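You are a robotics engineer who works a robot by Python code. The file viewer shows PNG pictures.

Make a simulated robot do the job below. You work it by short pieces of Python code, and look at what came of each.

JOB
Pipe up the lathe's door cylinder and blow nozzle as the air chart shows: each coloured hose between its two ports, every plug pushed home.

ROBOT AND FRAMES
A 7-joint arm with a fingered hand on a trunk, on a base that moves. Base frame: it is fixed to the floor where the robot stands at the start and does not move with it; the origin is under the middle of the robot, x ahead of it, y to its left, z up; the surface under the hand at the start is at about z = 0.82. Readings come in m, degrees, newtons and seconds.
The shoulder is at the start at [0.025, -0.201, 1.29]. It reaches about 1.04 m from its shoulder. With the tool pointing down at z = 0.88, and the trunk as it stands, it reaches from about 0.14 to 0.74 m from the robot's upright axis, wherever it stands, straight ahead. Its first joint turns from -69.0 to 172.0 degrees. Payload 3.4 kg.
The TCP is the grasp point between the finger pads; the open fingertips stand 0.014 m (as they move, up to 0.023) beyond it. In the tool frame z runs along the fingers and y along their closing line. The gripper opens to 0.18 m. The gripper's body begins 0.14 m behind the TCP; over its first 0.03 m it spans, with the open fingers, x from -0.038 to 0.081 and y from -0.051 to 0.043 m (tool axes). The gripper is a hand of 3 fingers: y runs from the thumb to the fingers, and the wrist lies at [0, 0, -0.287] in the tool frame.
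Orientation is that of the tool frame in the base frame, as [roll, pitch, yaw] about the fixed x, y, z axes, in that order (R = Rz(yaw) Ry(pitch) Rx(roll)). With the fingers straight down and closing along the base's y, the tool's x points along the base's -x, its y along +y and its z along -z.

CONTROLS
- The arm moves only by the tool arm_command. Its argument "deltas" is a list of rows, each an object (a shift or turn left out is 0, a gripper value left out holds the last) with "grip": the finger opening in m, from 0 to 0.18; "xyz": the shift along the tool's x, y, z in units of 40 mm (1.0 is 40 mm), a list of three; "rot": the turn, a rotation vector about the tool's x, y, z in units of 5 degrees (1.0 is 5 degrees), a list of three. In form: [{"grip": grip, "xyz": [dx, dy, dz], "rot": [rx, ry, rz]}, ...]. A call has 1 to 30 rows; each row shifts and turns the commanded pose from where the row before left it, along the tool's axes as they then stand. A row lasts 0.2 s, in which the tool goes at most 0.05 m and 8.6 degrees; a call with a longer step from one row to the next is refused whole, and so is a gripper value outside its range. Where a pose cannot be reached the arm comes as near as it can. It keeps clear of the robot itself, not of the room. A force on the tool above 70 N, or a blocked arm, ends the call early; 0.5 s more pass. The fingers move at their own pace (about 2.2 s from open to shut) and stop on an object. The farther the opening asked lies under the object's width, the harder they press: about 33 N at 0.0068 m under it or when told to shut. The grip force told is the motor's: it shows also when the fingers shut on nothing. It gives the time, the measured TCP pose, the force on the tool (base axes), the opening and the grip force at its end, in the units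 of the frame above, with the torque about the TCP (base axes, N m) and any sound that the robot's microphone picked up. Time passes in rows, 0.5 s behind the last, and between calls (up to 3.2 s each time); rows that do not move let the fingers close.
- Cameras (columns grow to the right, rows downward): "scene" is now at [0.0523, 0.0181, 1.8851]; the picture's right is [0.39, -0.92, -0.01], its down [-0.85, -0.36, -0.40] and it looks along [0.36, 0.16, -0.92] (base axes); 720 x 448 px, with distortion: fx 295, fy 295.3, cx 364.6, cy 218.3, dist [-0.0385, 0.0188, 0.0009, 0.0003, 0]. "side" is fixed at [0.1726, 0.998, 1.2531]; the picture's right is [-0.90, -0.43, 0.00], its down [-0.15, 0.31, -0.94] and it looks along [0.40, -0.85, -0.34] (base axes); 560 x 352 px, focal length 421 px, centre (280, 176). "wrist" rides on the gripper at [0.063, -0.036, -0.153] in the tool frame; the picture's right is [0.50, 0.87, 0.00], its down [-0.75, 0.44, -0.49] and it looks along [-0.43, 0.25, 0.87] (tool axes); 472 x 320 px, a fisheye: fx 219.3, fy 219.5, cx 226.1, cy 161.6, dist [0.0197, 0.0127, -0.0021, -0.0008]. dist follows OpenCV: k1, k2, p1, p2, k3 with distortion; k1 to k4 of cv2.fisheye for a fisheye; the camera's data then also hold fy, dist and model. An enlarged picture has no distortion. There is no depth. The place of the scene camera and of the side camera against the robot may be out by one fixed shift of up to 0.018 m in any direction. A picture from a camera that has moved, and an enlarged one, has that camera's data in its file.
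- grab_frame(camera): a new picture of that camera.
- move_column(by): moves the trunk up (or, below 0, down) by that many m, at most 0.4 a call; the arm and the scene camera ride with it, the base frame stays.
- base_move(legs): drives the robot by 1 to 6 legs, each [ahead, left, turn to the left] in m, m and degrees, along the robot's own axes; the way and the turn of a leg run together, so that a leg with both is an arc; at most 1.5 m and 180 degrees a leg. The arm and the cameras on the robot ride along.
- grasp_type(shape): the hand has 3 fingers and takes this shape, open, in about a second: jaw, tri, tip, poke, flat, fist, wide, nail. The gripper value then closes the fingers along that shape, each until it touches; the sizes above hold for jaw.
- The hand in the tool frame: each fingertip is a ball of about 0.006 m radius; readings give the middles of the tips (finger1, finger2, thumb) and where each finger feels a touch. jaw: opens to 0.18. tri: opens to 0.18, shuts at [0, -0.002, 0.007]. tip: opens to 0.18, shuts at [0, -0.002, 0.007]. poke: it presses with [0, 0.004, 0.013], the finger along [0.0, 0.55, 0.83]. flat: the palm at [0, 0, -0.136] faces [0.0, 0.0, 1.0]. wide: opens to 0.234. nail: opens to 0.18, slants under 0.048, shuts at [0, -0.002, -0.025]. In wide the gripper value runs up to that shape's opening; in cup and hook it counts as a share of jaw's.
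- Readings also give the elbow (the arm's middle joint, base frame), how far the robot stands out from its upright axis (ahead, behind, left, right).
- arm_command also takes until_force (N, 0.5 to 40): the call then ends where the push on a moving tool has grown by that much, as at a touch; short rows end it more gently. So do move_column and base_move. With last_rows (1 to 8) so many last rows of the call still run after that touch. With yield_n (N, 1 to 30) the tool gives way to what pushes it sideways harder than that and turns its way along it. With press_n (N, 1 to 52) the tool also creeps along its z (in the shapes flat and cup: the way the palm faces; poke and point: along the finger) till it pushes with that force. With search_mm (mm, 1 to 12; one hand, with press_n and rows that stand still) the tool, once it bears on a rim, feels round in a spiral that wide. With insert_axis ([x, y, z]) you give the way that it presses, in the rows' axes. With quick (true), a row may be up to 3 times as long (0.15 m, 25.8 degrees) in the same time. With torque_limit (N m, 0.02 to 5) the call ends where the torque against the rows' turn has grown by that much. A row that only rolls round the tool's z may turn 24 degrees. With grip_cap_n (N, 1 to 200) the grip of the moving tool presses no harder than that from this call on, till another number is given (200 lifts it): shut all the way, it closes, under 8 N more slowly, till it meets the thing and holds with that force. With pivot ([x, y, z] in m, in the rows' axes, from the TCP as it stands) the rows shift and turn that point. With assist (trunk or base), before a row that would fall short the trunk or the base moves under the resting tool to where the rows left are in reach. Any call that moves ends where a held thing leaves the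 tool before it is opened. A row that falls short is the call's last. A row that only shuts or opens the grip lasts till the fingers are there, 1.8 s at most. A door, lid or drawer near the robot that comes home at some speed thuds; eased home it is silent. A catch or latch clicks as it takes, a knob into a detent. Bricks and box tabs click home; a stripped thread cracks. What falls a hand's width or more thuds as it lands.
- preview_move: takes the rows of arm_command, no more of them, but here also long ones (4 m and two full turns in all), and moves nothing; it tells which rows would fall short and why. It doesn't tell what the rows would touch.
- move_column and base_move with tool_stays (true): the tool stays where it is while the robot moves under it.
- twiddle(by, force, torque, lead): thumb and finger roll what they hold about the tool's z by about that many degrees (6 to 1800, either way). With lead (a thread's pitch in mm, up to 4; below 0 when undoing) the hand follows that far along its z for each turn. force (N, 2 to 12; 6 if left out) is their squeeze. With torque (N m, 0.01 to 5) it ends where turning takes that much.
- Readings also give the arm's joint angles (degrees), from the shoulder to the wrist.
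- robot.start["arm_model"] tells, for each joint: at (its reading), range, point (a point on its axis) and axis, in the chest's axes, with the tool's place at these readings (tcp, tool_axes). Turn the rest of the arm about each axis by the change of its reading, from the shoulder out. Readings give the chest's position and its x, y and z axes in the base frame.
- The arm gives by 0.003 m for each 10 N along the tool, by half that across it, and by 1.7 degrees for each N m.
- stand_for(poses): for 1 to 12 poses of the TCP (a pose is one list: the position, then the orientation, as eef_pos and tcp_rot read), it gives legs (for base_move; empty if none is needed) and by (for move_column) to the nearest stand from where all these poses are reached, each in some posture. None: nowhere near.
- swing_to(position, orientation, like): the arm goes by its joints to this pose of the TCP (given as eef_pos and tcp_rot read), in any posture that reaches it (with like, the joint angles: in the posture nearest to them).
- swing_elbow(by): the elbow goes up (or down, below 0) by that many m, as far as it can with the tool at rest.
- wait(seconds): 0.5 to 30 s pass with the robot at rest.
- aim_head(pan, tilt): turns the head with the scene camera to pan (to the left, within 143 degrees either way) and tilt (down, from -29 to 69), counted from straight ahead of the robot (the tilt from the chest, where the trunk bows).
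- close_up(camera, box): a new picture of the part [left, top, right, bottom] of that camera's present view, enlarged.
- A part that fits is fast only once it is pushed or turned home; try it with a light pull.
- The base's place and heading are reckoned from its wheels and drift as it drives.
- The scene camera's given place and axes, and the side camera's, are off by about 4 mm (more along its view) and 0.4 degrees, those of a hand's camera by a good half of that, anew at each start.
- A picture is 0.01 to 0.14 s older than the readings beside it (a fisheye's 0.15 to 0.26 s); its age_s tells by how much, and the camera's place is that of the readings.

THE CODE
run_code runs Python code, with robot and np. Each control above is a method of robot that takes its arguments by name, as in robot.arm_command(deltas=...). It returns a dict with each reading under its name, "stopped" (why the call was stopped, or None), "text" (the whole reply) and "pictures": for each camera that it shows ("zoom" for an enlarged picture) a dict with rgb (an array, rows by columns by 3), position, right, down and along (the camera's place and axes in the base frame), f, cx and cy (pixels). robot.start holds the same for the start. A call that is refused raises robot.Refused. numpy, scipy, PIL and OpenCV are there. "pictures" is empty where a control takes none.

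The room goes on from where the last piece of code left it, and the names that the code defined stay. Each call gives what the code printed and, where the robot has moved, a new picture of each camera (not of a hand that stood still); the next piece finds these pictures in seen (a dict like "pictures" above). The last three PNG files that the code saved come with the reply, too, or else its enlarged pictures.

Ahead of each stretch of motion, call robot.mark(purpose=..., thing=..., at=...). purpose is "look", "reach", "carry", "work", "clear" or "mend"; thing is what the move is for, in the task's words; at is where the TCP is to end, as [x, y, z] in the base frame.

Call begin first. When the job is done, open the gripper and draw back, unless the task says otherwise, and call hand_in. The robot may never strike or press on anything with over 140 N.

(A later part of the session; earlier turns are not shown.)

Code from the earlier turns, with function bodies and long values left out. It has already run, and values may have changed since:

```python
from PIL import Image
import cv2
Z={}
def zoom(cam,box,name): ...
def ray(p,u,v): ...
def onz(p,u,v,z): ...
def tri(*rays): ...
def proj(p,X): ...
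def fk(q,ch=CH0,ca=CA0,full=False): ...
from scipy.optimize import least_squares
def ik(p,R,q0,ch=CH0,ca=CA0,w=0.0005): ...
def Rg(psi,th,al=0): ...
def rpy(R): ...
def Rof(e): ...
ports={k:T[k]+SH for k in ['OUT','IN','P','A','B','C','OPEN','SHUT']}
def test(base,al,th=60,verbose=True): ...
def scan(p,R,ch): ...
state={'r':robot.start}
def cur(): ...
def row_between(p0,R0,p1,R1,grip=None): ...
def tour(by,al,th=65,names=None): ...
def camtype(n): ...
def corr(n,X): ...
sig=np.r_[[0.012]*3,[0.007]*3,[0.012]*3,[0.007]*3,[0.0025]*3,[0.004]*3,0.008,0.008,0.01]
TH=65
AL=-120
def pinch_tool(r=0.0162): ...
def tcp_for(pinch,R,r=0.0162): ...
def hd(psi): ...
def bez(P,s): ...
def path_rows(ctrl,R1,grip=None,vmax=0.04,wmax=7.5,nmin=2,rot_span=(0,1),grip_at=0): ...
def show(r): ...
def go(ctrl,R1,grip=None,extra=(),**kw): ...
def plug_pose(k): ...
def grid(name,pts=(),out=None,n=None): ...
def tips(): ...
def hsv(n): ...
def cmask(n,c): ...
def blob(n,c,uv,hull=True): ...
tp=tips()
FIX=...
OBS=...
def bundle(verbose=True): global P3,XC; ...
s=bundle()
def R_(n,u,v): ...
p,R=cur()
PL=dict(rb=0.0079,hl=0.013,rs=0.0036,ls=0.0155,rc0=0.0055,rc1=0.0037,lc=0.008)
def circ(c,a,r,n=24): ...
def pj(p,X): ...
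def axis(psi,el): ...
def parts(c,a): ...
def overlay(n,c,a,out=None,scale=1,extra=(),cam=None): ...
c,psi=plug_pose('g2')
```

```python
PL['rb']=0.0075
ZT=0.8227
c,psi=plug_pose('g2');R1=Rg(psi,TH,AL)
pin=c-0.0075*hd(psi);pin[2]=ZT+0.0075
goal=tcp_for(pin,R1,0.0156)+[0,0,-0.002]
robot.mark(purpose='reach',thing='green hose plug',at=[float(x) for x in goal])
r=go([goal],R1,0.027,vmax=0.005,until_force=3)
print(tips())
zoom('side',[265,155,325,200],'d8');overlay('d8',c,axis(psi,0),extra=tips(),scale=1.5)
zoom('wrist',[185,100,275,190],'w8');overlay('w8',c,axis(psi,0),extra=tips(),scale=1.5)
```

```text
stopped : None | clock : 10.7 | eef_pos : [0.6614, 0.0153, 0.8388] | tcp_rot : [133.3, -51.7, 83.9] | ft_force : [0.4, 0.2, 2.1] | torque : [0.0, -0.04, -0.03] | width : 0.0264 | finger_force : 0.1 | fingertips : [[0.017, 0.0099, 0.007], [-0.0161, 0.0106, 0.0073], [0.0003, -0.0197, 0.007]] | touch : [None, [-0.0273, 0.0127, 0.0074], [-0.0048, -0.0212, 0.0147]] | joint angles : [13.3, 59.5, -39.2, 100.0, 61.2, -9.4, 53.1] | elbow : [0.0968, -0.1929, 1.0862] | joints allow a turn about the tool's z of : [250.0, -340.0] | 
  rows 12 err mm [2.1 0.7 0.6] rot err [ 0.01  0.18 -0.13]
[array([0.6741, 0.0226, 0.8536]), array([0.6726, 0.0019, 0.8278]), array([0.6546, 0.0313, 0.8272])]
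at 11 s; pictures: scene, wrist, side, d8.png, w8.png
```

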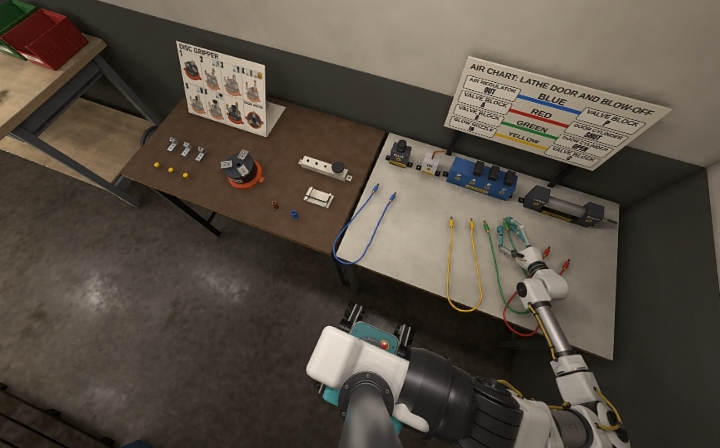

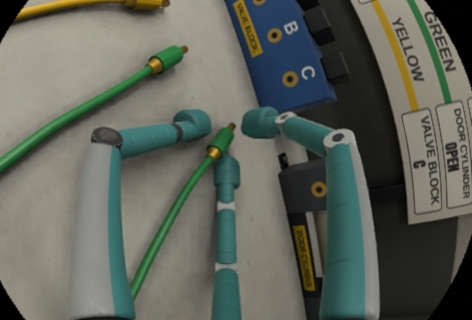

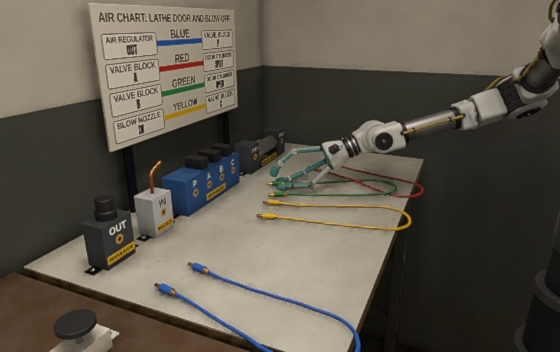

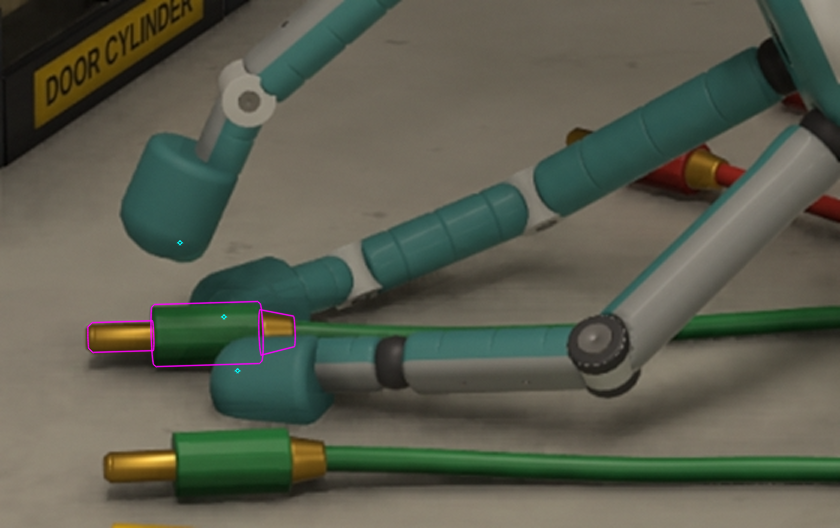

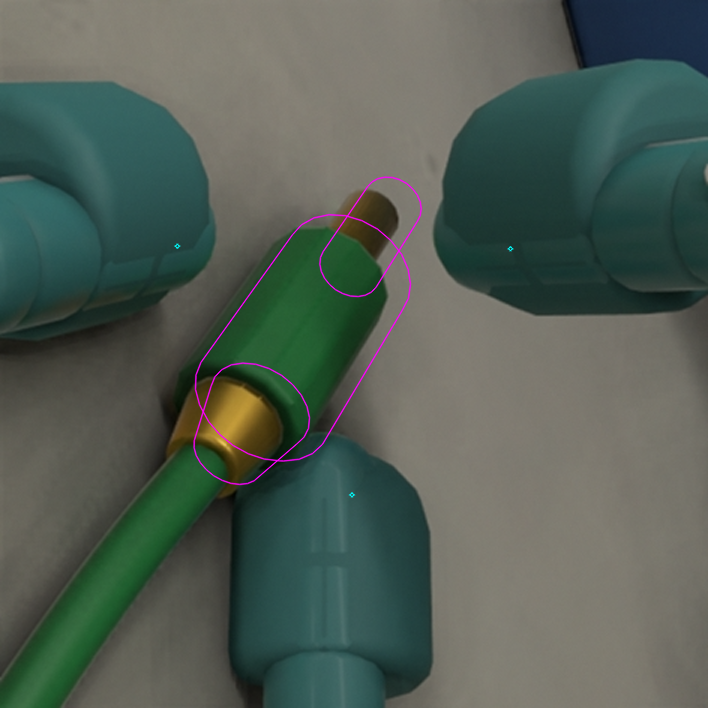

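```python
robot.mark(purpose='reach',thing='green hose plug',at=[float(x) for x in cur()[0]])
r=robot.arm_command(deltas=[{'grip':0.012},{'grip':0.012}]);show(r)
print(tips())
zoom('side',[265,155,325,200],'d9');overlay('d9',c,axis(psi,0),extra=tips(),scale=1.5)
zoom('wrist',[185,100,275,190],'w9');overlay('w9',c,axis(psi,0),extra=tips(),scale=1.5)
```

```text
stopped : None | clock : 11.7 | eef_pos : [0.6615, 0.0154, 0.8398] | tcp_rot : [133.1, -51.7, 84.0] | ft_force : [-1.0, 0.9, 3.4] | mean force : [-0.02, 0.36, 1.78] | torque : [-0.01, -0.01, 0.04] | width : 0.0131 | finger_force : 6.9 | fingertips : [[0.0003, -0.0008, 0.0018], [0.0009, 0.0083, 0.0037], [0.0002, -0.0076, 0.0033]] | joint angles : [13.4, 59.5, -39.3, 100.0, 61.4, -9.3, 53.0] | elbow : [0.1, -0.1933, 1.0858] | joints allow a turn about the tool's z of : [250.0, -340.0] | 
[array([0.6624, 0.0169, 0.8389]), array([0.6696, 0.0123, 0.8427]), array([0.6594, 0.0219, 0.8351])]
at 12 s; pictures: scene, wrist, side, d9.png, w9.png
```

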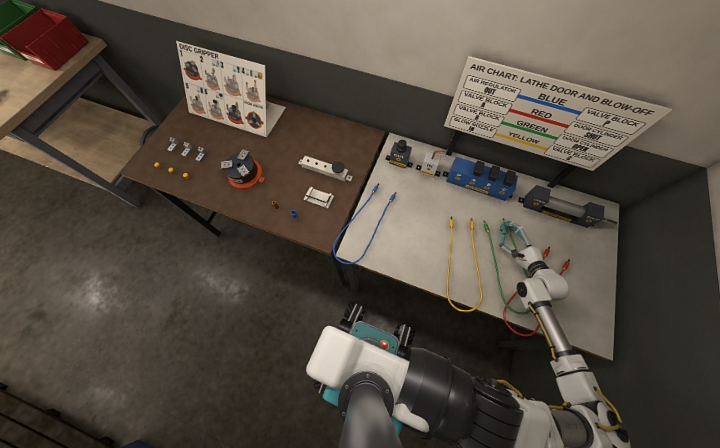

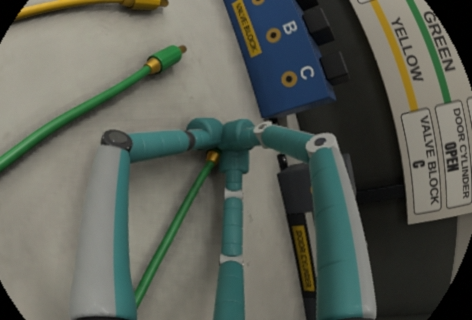

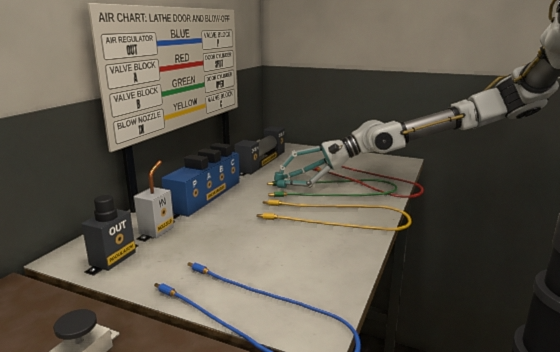

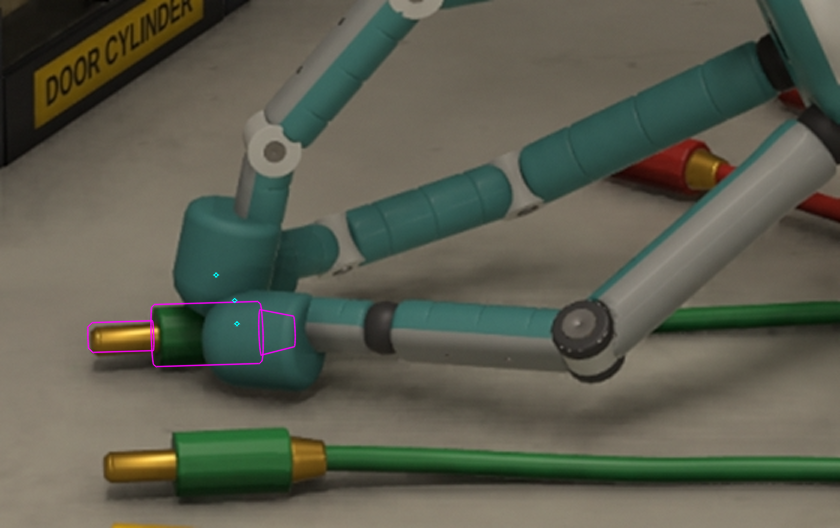

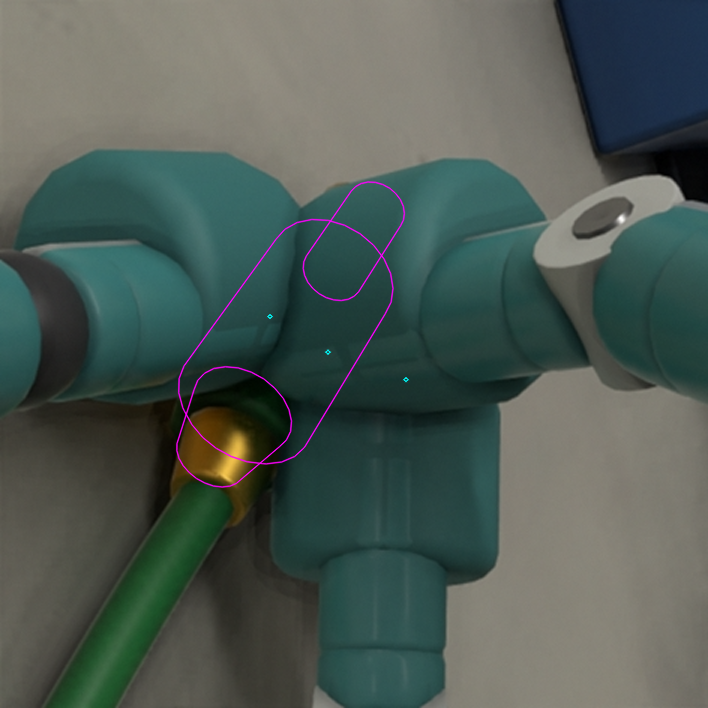

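```python
r=robot.wait(seconds=0.5);print(r['text']);state['r']=r
print(tips())
zoom('scene',[485,205,545,245],'s9');overlay('s9',c,axis(psi,0),extra=tips(),scale=1.3)
zoom('wrist',[160,90,300,230],'w9')
```

```text
clock: 12.2
eef_pos: [0.6603, 0.0156, 0.8389]
tcp_rot: [133.2, -51.7, 83.9]
ft_force: [-0.8, 0.5, 3.4]
mean force: [-0.64, -0.43, 3.09]
torque: [0.0, -0.02, -0.01]
width: 0.0106
finger_force: 2.9
shape: jaw
fingertips: [[0.002, -0.0002, 0.003], [-0.0017, 0.0075, 0.0055], [-0.0002, -0.0092, 0.0053]]
joint angles: [13.4, 59.6, -39.3, 100.0, 61.4, -9.3, 53.0]
elbow: [0.0956, -0.1931, 1.0907]
trunk travel left (down, up): [-0.396, 0.146]
robot x, y, heading: [0.0019, 0.3317, 0.3]
stands out: [0.678, 0.261, 0.249, 0.612]
chest position: [0.0067, 0.3228, 1.2893]
chest axes: [[0.9998, 0.0025, -0.0177], [-0.0024, 1.0, 0.0053], [0.0178, -0.0052, 0.9998]]
head pan, tilt: [22.9, 66.5]
[array([0.6627, 0.0183, 0.8391]), array([0.6691, 0.0123, 0.8386]), array([0.6587, 0.0238, 0.8323])]
at 12 s; pictures: scene, wrist, side, s9.png, w9.png
```

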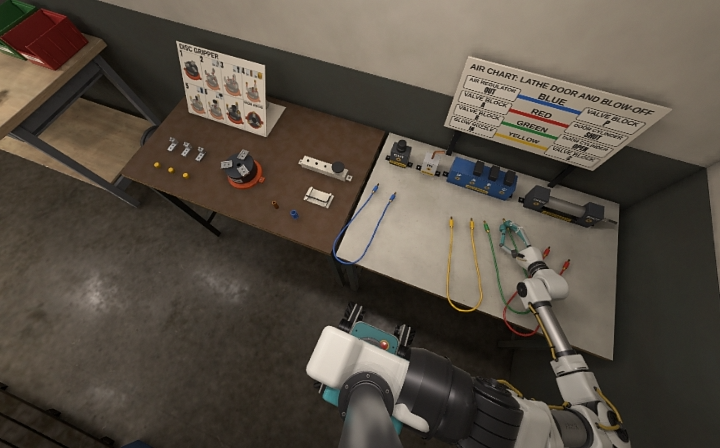

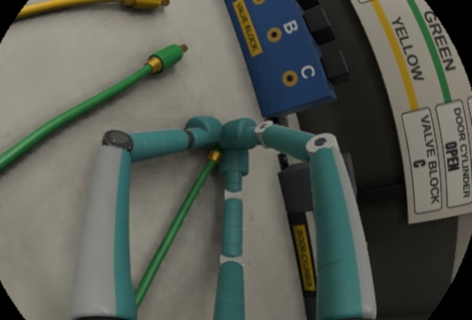

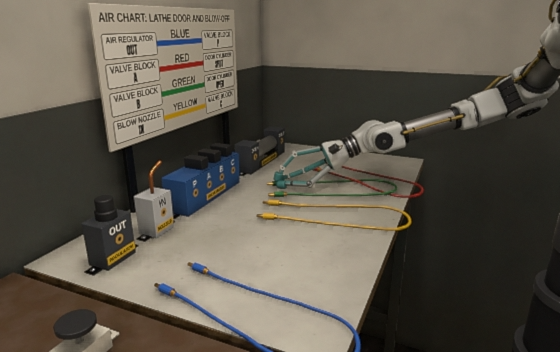

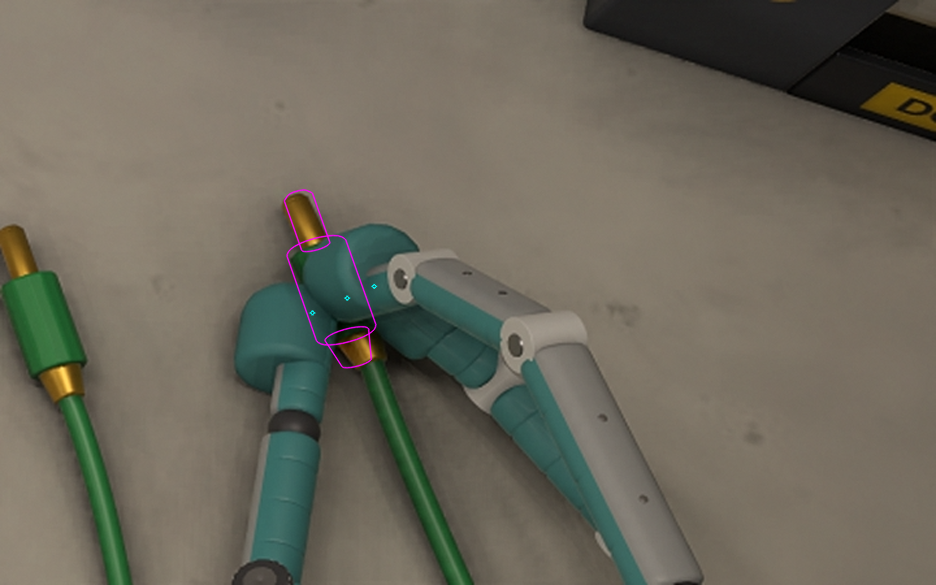

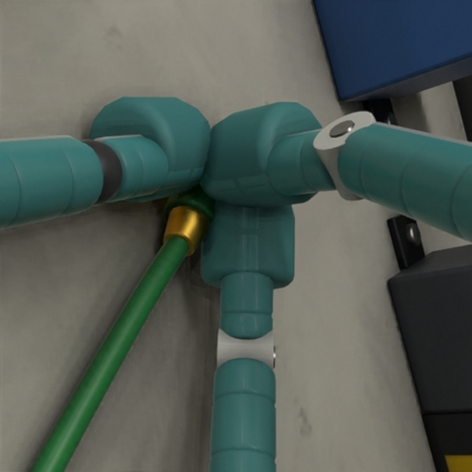

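```python
def rad(r):
    t=np.array(r['fingertips']);D=np.array([[0.866,0.5],[-0.866,0.5],[0,-1]]);L=np.array([[-0.5,0.866],[0.5,0.866],[1,0]])
    return 'radial %s lateral %s z %s'%(np.round((t[:,:2]*D).sum(1)*1000,1),np.round((t[:,:2]*L).sum(1)*1000,1),np.round(t[:,2]*1000,1))
robot.mark(purpose='mend',thing='green hose plug',at=[float(x) for x in cur()[0]])
for g in (0.019,0.026):
    r=robot.arm_command(deltas=[{'grip':g},{'grip':g}]);show(r);print(rad(r))
zoom('side',[265,155,325,200],'d9');overlay('d9',c,axis(psi,0),extra=tips(),scale=1.5)
zoom('wrist',[185,100,275,190],'w9');overlay('w9',c,axis(psi,0),extra=tips(),scale=1.5)
```

```text
stopped : None | clock : 13.6 | eef_pos : [0.6604, 0.015, 0.8385] | tcp_rot : [133.1, -51.9, 84.1] | ft_force : [-0.1, -0.1, 2.3] | mean force : [0.45, -0.49, 3.0] | torque : [-0.02, -0.04, 0.05] | width : 0.018 | finger_force : 0.1 | fingertips : [[0.0129, 0.0074, 0.0072], [-0.0146, 0.0072, 0.0067], [0.0005, -0.0152, 0.0073]] | touch : [None, [-0.0226, 0.0087, 0.0068], None] | joint angles : [13.2, 59.5, -39.3, 99.9, 61.4, -9.0, 52.9] | elbow : [0.0946, -0.191, 1.0876] | joints allow a turn about the tool's z of : [250.0, -340.0] | 
radial [14.9 16.2 15.2] lateral [-0.  -1.1  0.5] z [7.2 6.7 7.3]
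stopped : None | clock : 14.8 | eef_pos : [0.6599, 0.0154, 0.8388] | tcp_rot : [133.1, -51.9, 84.1] | ft_force : [-1.8, 1.0, 2.7] | mean force : [-0.26, 0.7, 2.35] | torque : [-0.06, -0.02, 0.04] | width : 0.026 | finger_force : 0.0 | fingertips : [[0.0161, 0.0097, 0.007], [-0.016, 0.0099, 0.0066], [0.0003, -0.0188, 0.0077]] | touch : [None, [-0.0277, 0.011, 0.0065], None] | joint angles : [13.2, 59.5, -39.2, 100.0, 61.3, -9.0, 52.9] | elbow : [0.0946, -0.191, 1.0876] | joints allow a turn about the tool's z of : [250.0, -340.0] | 
radial [18.8 18.8 18.8] lateral [0.4 0.6 0.3] z [7.  6.6 7.7]
at 15 s; pictures: scene, wrist, side, d9.png, w9.png
```

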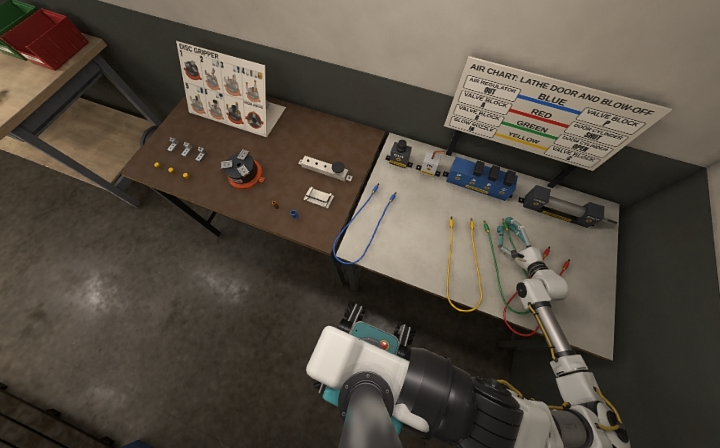

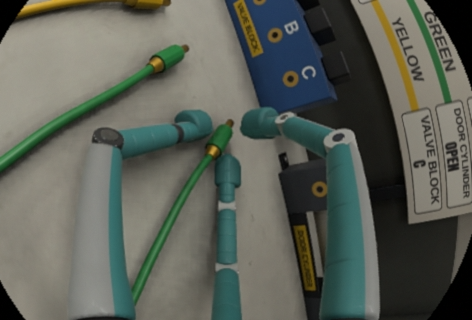

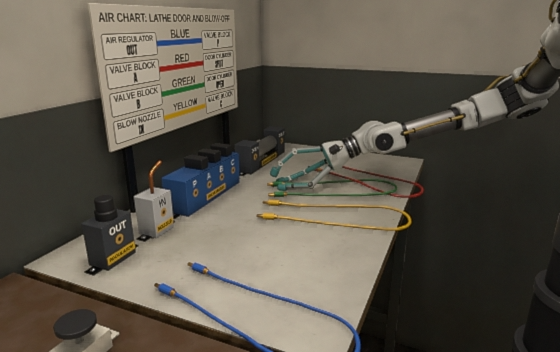

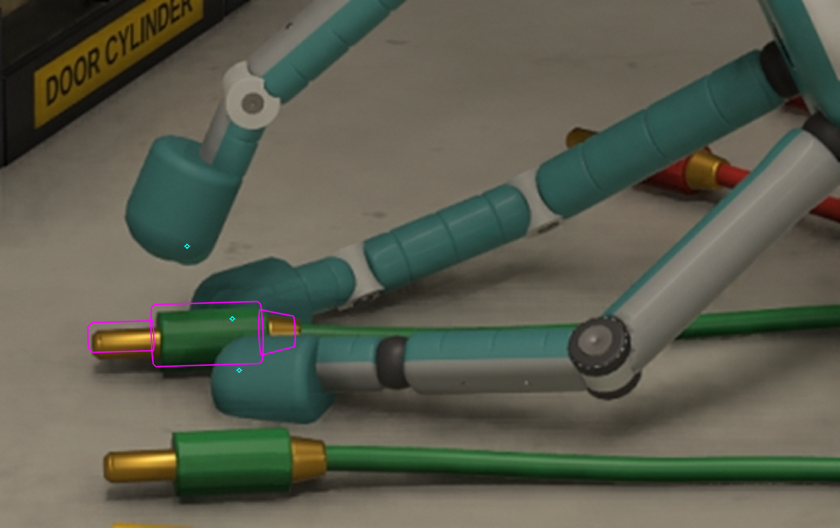

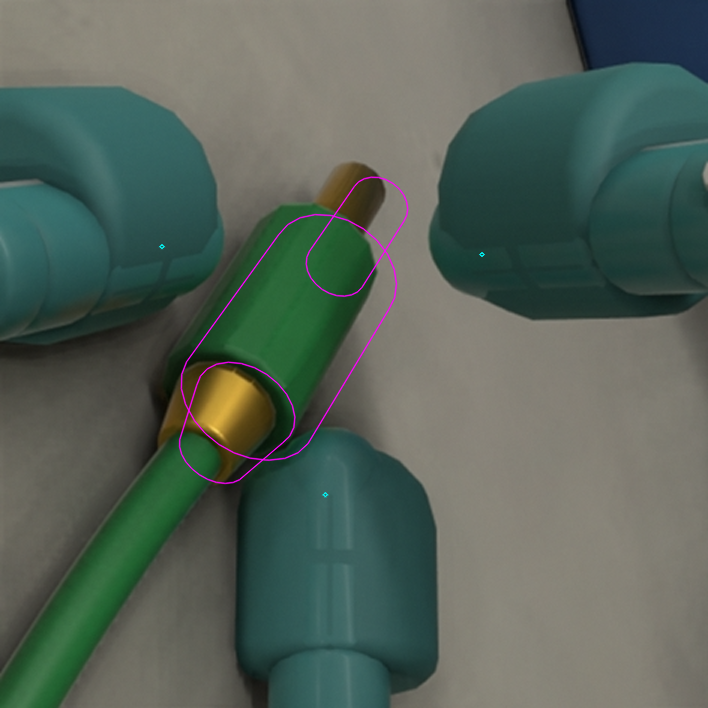

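```python
robot.mark(purpose='mend',thing='green hose plug',at=[float(x) for x in cur()[0]])
r=robot.arm_command(deltas=[{'grip':0.0165},{'grip':0.0165}],grip_cap_n=6);show(r);print(rad(r))
zoom('side',[265,155,325,200],'d9');overlay('d9',c,axis(psi,0),extra=tips(),scale=1.5)
zoom('wrist',[185,100,275,190],'w9');overlay('w9',c,axis(psi,0),extra=tips(),scale=1.5)
```

```text
stopped : None | clock : 16.0 | eef_pos : [0.6597, 0.0153, 0.8374] | tcp_rot : [133.2, -51.8, 84.0] | ft_force : [0.4, 1.0, -0.2] | mean force : [-0.46, -0.05, 0.94] | torque : [0.0, 0.01, 0.03] | width : 0.0169 | finger_force : 0.0 | fingertips : [[0.0137, 0.0081, 0.0066], [-0.0128, 0.0081, 0.0071], [-0.0001, -0.0152, 0.0079]] | touch : [None, [-0.0154, 0.0052, 0.0082], None] | joint angles : [13.2, 59.5, -39.3, 99.9, 61.4, -9.0, 52.9] | elbow : [0.0946, -0.191, 1.0876] | joints allow a turn about the tool's z of : [250.0, -340.0] | 
radial [15.9 15.1 15.2] lateral [ 0.2  0.6 -0.1] z [6.6 7.1 7.9]
at 16 s; pictures: scene, wrist, side, d9.png, w9.png
```

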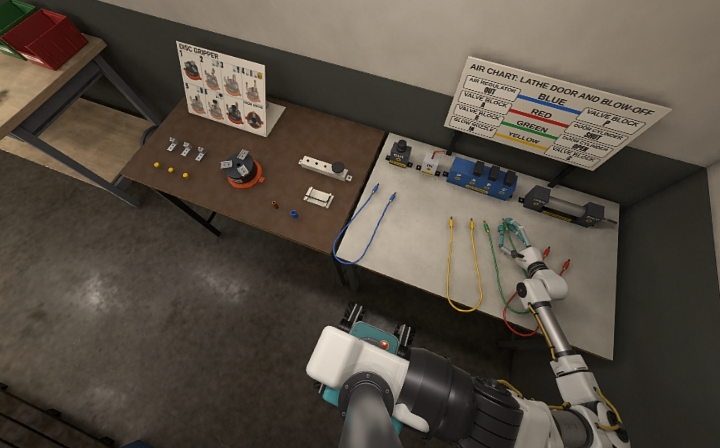

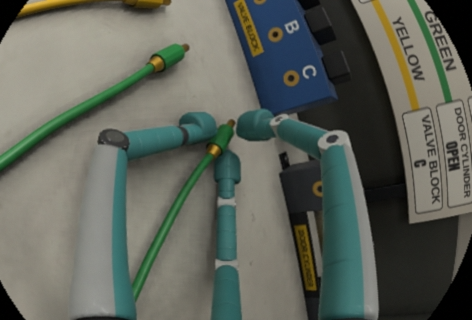

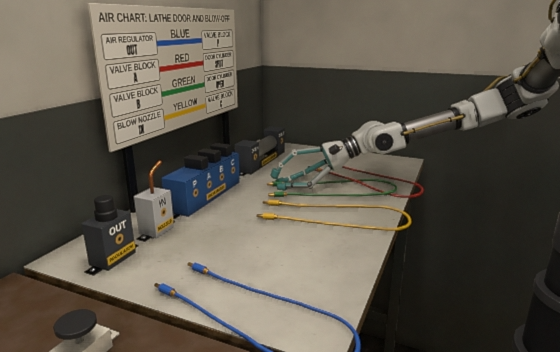

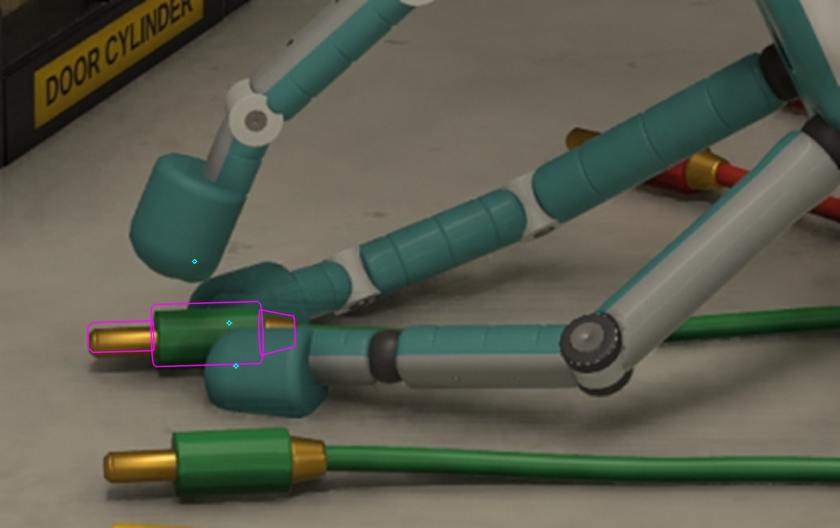

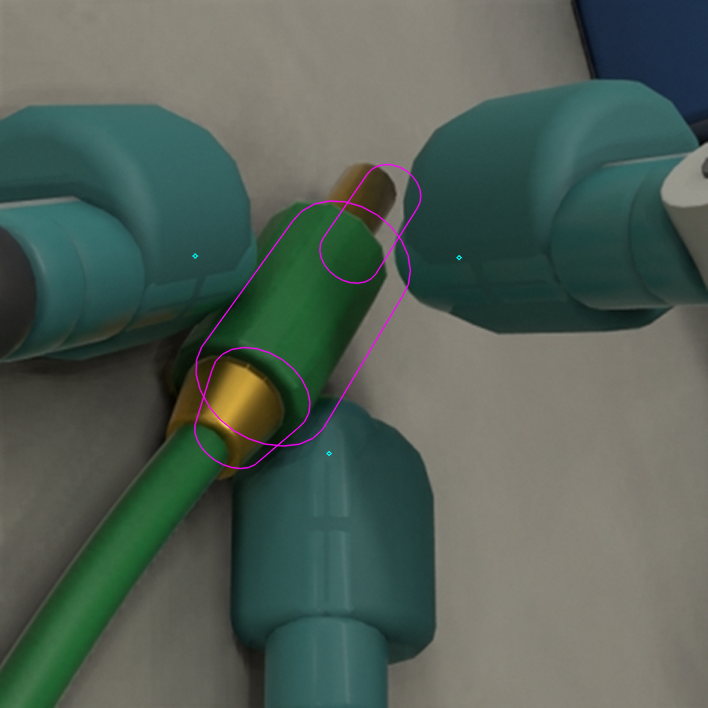

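```python
r=robot.arm_command(deltas=[{'grip':0.013},{'grip':0.013}],grip_cap_n=5);show(r);print(rad(r))
zoom('side',[265,155,325,200],'d9');overlay('d9',c,axis(psi,0),extra=tips(),scale=1.5)
zoom('wrist',[185,100,275,190],'w9');overlay('w9',c,axis(psi,0),extra=tips(),scale=1.5)
```

```text
stopped : None | clock : 17.1 | eef_pos : [0.6597, 0.0153, 0.8373] | tcp_rot : [133.2, -51.8, 84.0] | ft_force : [0.5, 0.9, -0.6] | mean force : [0.28, 0.14, 0.02] | torque : [0.0, 0.01, -0.02] | width : 0.0152 | finger_force : 2.9 | fingertips : [[0.0069, 0.0032, 0.0066], [-0.0112, 0.0076, 0.007], [-0.0001, -0.0132, 0.007]] | touch : [None, [-0.009, 0.0041, 0.0067], [-0.0016, -0.0087, 0.0068]] | joint angles : [13.2, 59.5, -39.3, 99.9, 61.4, -9.0, 52.9] | elbow : [0.0946, -0.191, 1.0876] | joints allow a turn about the tool's z of : [250.0, -340.0] | 
radial [ 7.6 13.5 13.2] lateral [-0.7  1.  -0.1] z [6.6 7.  7. ]
at 17 s; pictures: scene, wrist, side, d9.png, w9.png
```

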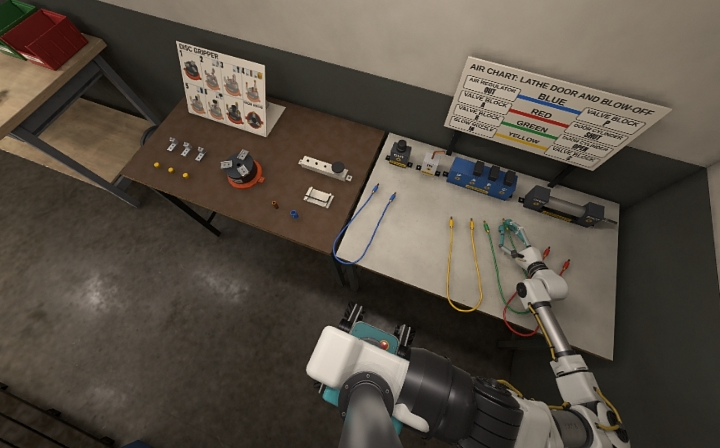

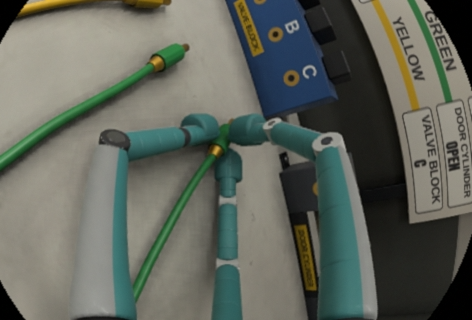

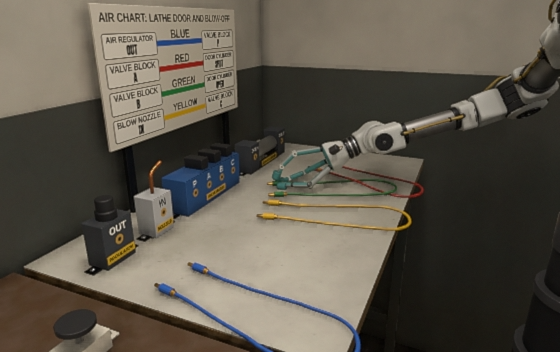

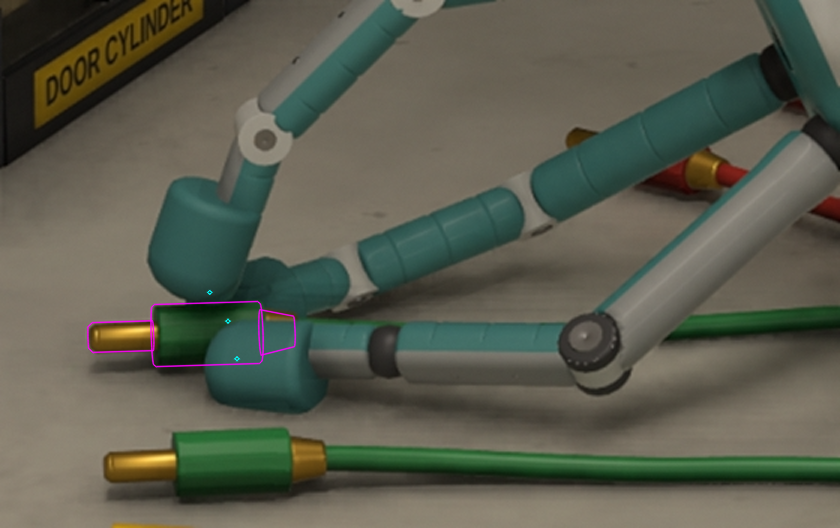

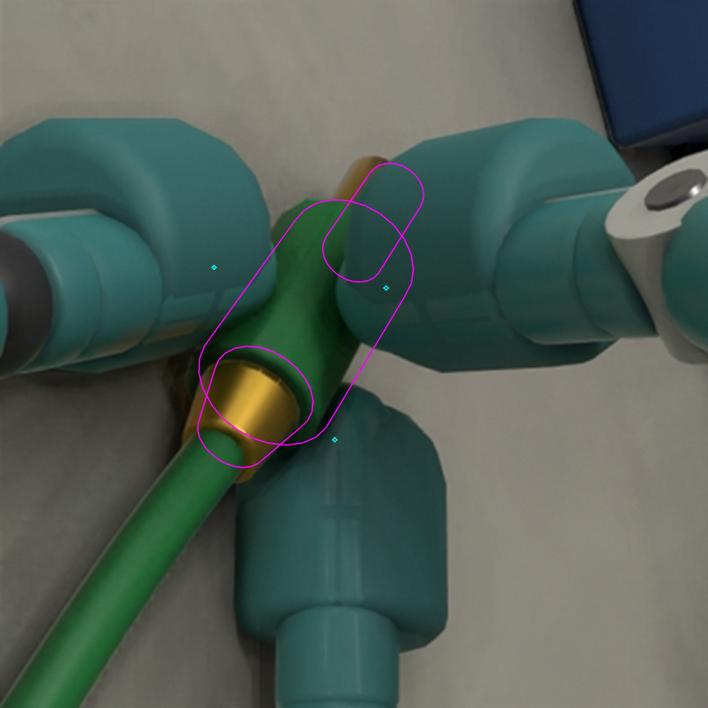

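```python
p,R=cur();goal=p+[0,0,0.043]
robot.mark(purpose='carry',thing='green hose plug',at=[float(x) for x in goal])
r=go([goal],R,vmax=0.009);print(rad(r))
c2=c+[0,0,0.043]
zoom('side',[258,145,318,190],'d9');overlay('d9',c2,axis(psi,0),extra=tips(),scale=1.5)
zoom('wrist',[185,100,275,190],'w9');overlay('w9',c2,axis(psi,0),extra=tips(),scale=1.5)
```

```text
stopped : None | clock : 18.6 | eef_pos : [0.6599, 0.0141, 0.8819] | tcp_rot : [133.2, -51.8, 84.0] | ft_force : [-0.3, -0.1, 0.2] | torque : [0.01, -0.01, -0.03] | width : 0.0143 | finger_force : 2.9 | fingertips : [[0.0057, 0.0033, 0.0064], [-0.0113, 0.0071, 0.0071], [-0.0001, -0.0132, 0.007]] | touch : [None, [-0.0099, 0.0017, 0.008], [-0.0031, -0.0107, 0.0066]] | joint angles : [10.8, 61.4, -33.6, 105.2, 57.7, -13.5, 58.3] | elbow : [0.0888, -0.2019, 1.0962] | joints allow a turn about the tool's z of : [250.0, -350.0] | 
  rows 6 err mm [ 0.2 -1.2  1.6] rot err [0. 0. 0.]
radial [ 6.6 13.3 13.2] lateral [ 0.   0.5 -0.1] z [6.4 7.1 7. ]
at 19 s; pictures: scene, wrist, side, d9.png, w9.png
```

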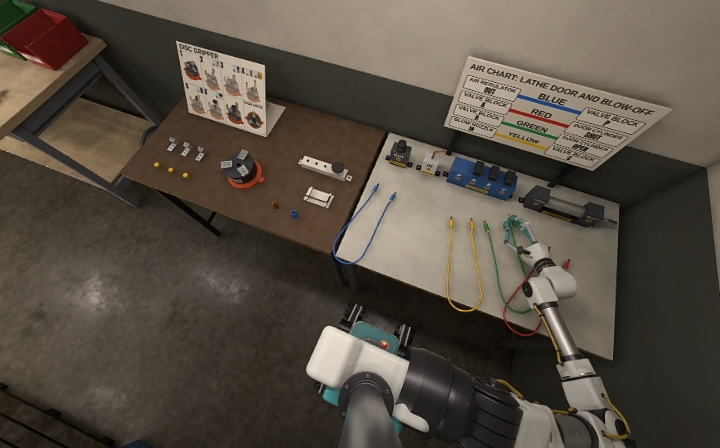

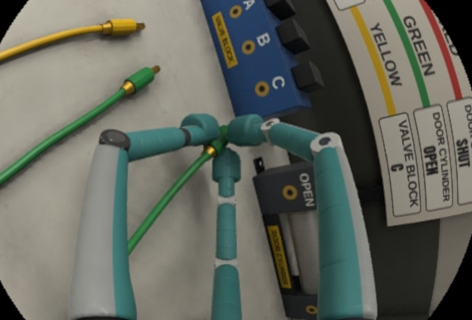

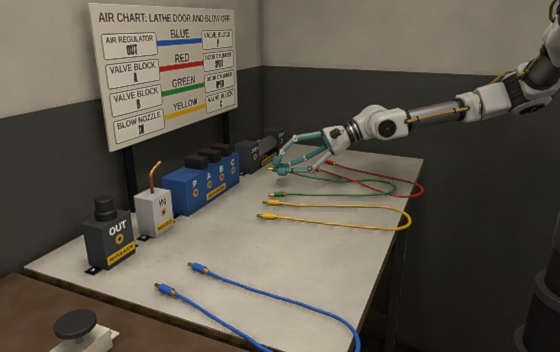

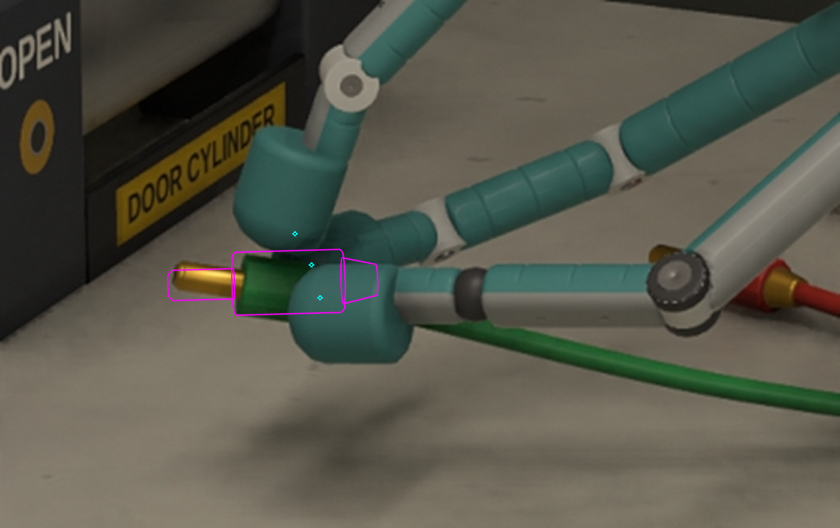

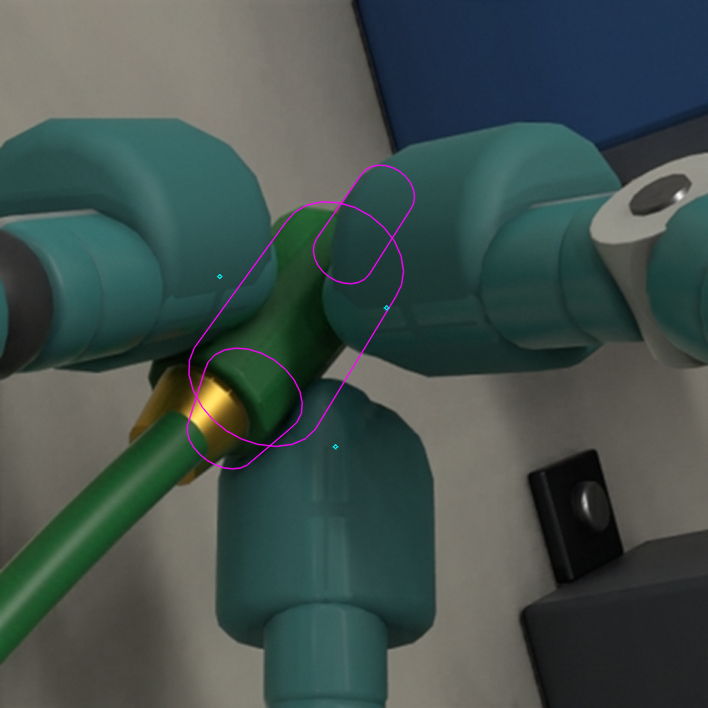

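```python
zoom('side',[266,156,296,180],'d10')
zoom('scene',[492,203,532,235],'s10')
zoom('wrist',[195,115,255,175],'w10')
for n in ('d10','s10','w10'):print(n,Z[n]['f'],Z[n]['position'])
print(robot.grab_frame(camera='wrist')['text'])
```

```text
d10 6176.7 [0.1726 0.998  1.2531]
s10 4106.7 [0.0505 0.3442 1.8844]
w10 1691.7 [0.5221 0.0071 0.9802]
taken
at 19 s; pictures: d10.png, s10.png, w10.png
```

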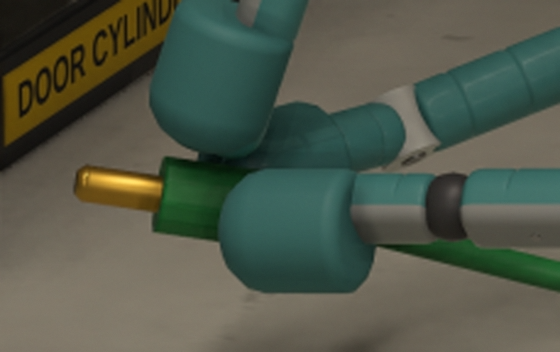

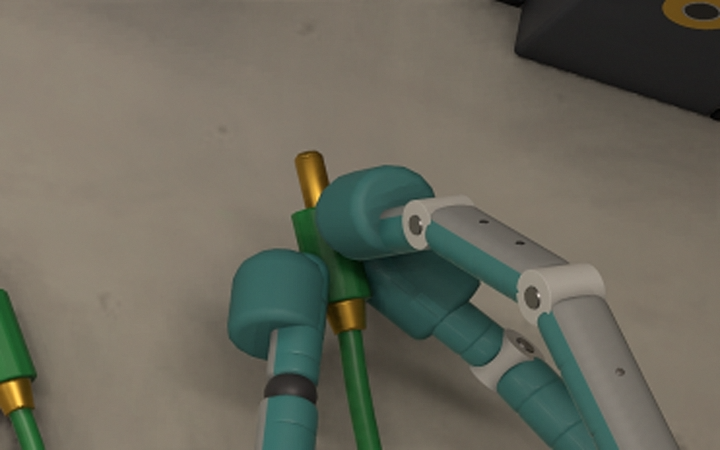

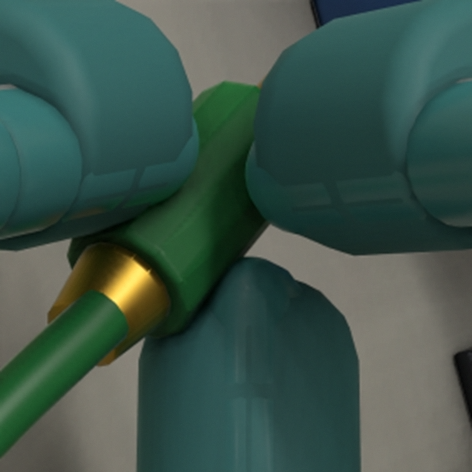

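```python
r=robot.wait(seconds=0.5);show(r);print(rad(r))
zoom('side',[266,156,296,180],'d11')
zoom('wrist',[195,115,255,175],'w11')
Image.fromarray(np.hstack([Z['w10']['rgb'],Z['w11']['rgb']])).save('cmp1.png')
Image.fromarray(np.hstack([Z['d10']['rgb'],Z['d11']['rgb']])).save('cmp2.png')
```

```text
stopped : None | clock : 19.1 | eef_pos : [0.6599, 0.0141, 0.8819] | tcp_rot : [133.2, -51.8, 84.0] | ft_force : [-0.3, 0.4, -0.2] | mean force : [-0.21, 0.0, -0.4] | torque : [0.0, 0.0, 0.0] | width : 0.0143 | finger_force : 3.2 | fingertips : [[0.0057, 0.0033, 0.0064], [-0.0113, 0.0071, 0.0071], [-0.0001, -0.0132, 0.007]] | touch : [None, [-0.0103, 0.0026, 0.0076], [-0.003, -0.0103, 0.0071]] | joint angles : [10.8, 61.4, -33.7, 105.2, 57.7, -13.5, 58.2] | elbow : [0.0888, -0.2019, 1.0962] | 
radial [ 6.6 13.3 13.2] lateral [ 0.   0.5 -0.1] z [6.4 7.1 7. ]
at 19 s; pictures: scene, wrist, side, w11.png, cmp1.png, cmp2.png
```

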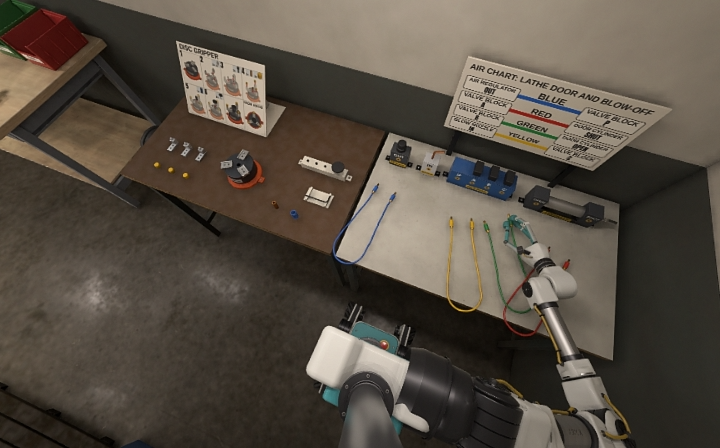

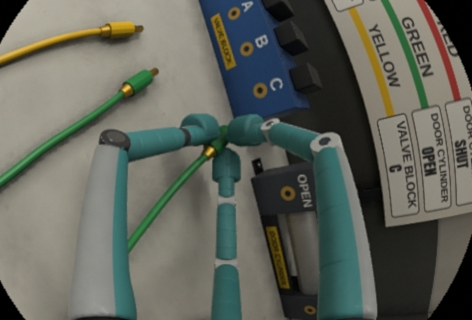

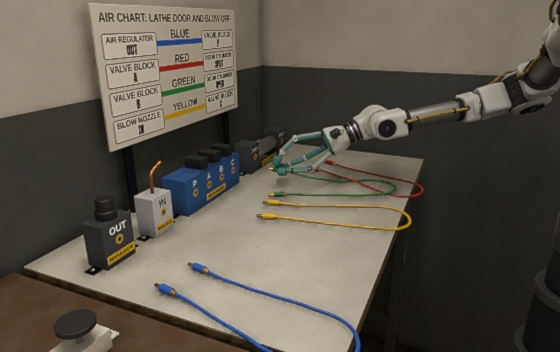

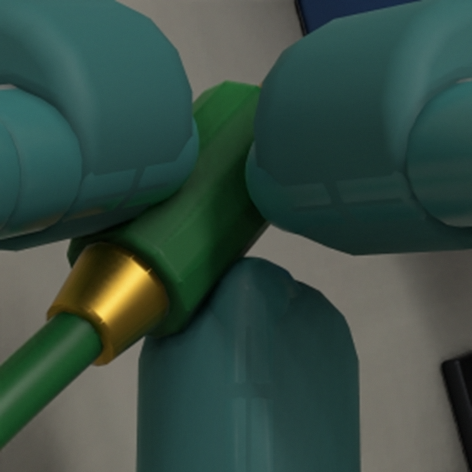

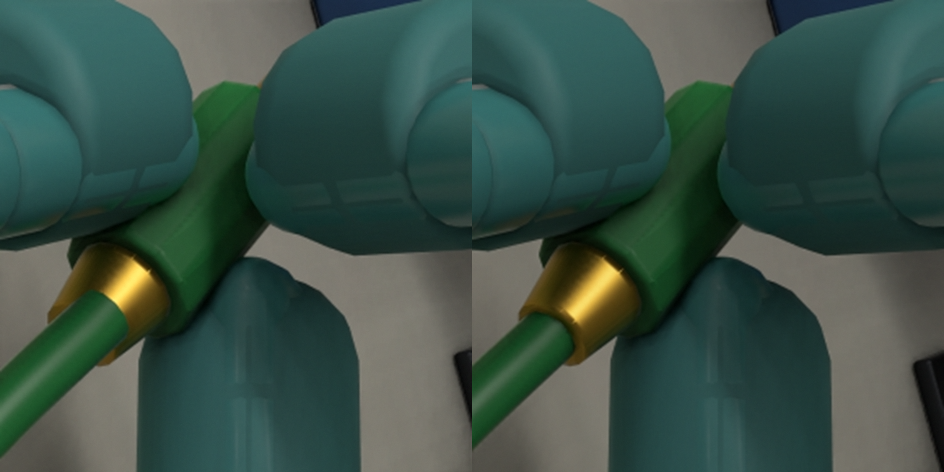

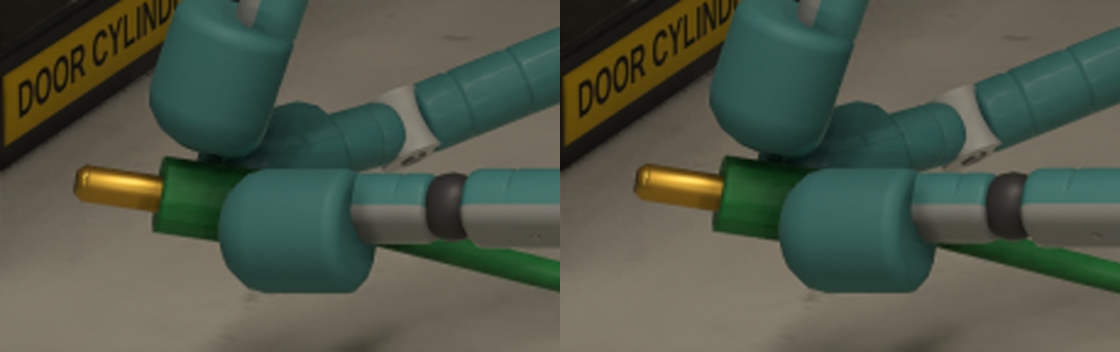

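```python
def sdpoly(P,x):
    h=cv2.convexHull(P.astype(np.float32),returnPoints=False).ravel();P=P[h]
    e=np.roll(P,-1,0)-P;L=np.linalg.norm(e,axis=1);ok=L>1e-6;P=P[ok];e=e[ok];L=L[ok]
    d=x[:,None,:]-P[None];t=np.clip((d*e).sum(2)/L**2,0,1)
    dist=np.linalg.norm(d-t[...,None]*e,axis=2).min(1)
    cr=e[None,:,0]*d[...,1]-e[None,:,1]*d[...,0]
    inside=(cr>=0).all(1)|(cr<=0).all(1)
    return np.where(inside,-dist,dist)
def edges(n,col,cam,c,a,margin):
    pxmm=cam['f']/np.linalg.norm(c-cam['position'])/1000
    H,S,V=hsv(n)
    teal=cv2.morphologyEx(cmask(n,'teal').astype(np.uint8),cv2.MORPH_OPEN,np.ones((3,3),np.uint8))
    k=int(max(2,pxmm*0.8));teal=cv2.dilate(teal,np.ones((2*k+1,2*k+1),np.uint8))>0
    m=cmask(n,col)|cmask(n,'brass')
    k=int(max(1,pxmm*0.4));ker=cv2.getStructuringElement(cv2.MORPH_ELLIPSE,(2*k+1,2*k+1))
    m=cv2.morphologyEx(cv2.morphologyEx(m.astype(np.uint8),cv2.MORPH_CLOSE,ker),cv2.MORPH_OPEN,ker)
    cs,_=cv2.findContours(m,cv2.RETR_EXTERNAL,cv2.CHAIN_APPROX_NONE)
    if not cs:return np.zeros((0,2)),pxmm
    E=np.vstack([x[:,0,:] for x in cs]);E=E[~teal[E[:,1],E[:,0]]]
    E=E[(E>1).all(1)&(E[:,0]<m.shape[1]-2)&(E[:,1]<m.shape[0]-2)].astype(float)
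    if len(E)==0:return E,pxmm
    sd=np.min([sdpoly(pj(cam,P),E) for P in parts(c,a)],axis=0)
    hs=sdpoly(pj(cam,np.r_[circ(c-0.021*a,a,0.0038),circ(c-0.035*a,a,0.005)]),E)
    E=E[(abs(sd)<margin*pxmm)&(hs>0)]
    return E[::max(1,len(E)//150)],pxmm
def fitplug(views,col,c0,psi0,el0,cams=None,free=(),fix_el=False,fix_z=False,draw=True,verbose=True):
    cams=cams or {n:corr(n,XC) for n in views}
    x=np.r_[c0*1000,psi0,el0,np.zeros(2*len(views))]
    def cam_i(i,x):
        p=dict(cams[views[i]]);s=p['f']/np.linalg.norm(c0-p['position'])/1000
        p['cx']+=x[5+2*i]*s;p['cy']+=x[6+2*i]*s;return p
    for margin in (4,2,1.2):
        EE=[edges(n,col,cam_i(i,x),x[:3]/1000,axis(x[3],x[4]),margin) for i,n in enumerate(views)]
        def res(x):
            r=[];pr=parts(x[:3]/1000,axis(x[3],x[4]))
            for i,(E,s) in enumerate(EE):
                if len(E): r.append(np.min([sdpoly(pj(cam_i(i,x),P),E) for P in pr],axis=0)/s/0.3)
                r.append(x[5+2*i:7+2*i]/(2.0 if views[i] in free else 0.02))
            r.append([(x[4]-el0)/(0.02 if fix_el else 20),(x[2]-c0[2]*1000)/(0.02 if fix_z else 10)]);r.append((x[:2]-c0[:2]*1000)/10)
            return np.concatenate(r)
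        s=least_squares(res,x,loss='soft_l1',diff_step=None,x_scale=1.0,jac='2-point');x=s.x
    c=x[:3]/1000;a=axis(x[3],x[4])
    if draw:
        ims=[]
        for i,n in enumerate(views):
            overlay(n,c,a,cam=cam_i(i,x),out='tmp');im=np.array(Image.open('tmp.png'))
            for u,v in EE[i][0].astype(int):im[v,u]=(255,255,255)
            ims.append(cv2.resize(im,None,fx=450/im.shape[0],fy=450/im.shape[0],interpolation=cv2.INTER_CUBIC)[:450])
        import os;os.remove('tmp.png')
        Image.fromarray(np.hstack(ims)).save('fit.png')
    if verbose:print('plug',c,'psi %.1f el %.1f'%(x[3],x[4]),'shifts',np.round(x[5:],1),'n',[len(e[0]) for e in EE],'rms %.2f'%(0.3*np.sqrt(np.mean(s.fun**2))))
    return c,x[3],x[4]
zoom('scene',[492,203,532,235],'s11')
cf,pf,ef=fitplug(['d11','s11','w11'],'g',c+[0,0,0.041],psi,9,free=('s11','w11'))
print(tips())
```

```text
plug [0.6706 0.0114 0.8681] psi 28.5 el 9.0 shifts [  0.   -0.  -10.5  -1.   -2.8  -8.7] n [156, 213, 257] rms 0.44
[array([0.6673, 0.0184, 0.8852]), array([0.6691, 0.0059, 0.8732]), array([0.6572, 0.0257, 0.8729])]
at 19 s; pictures: s11.png, fit.png
```

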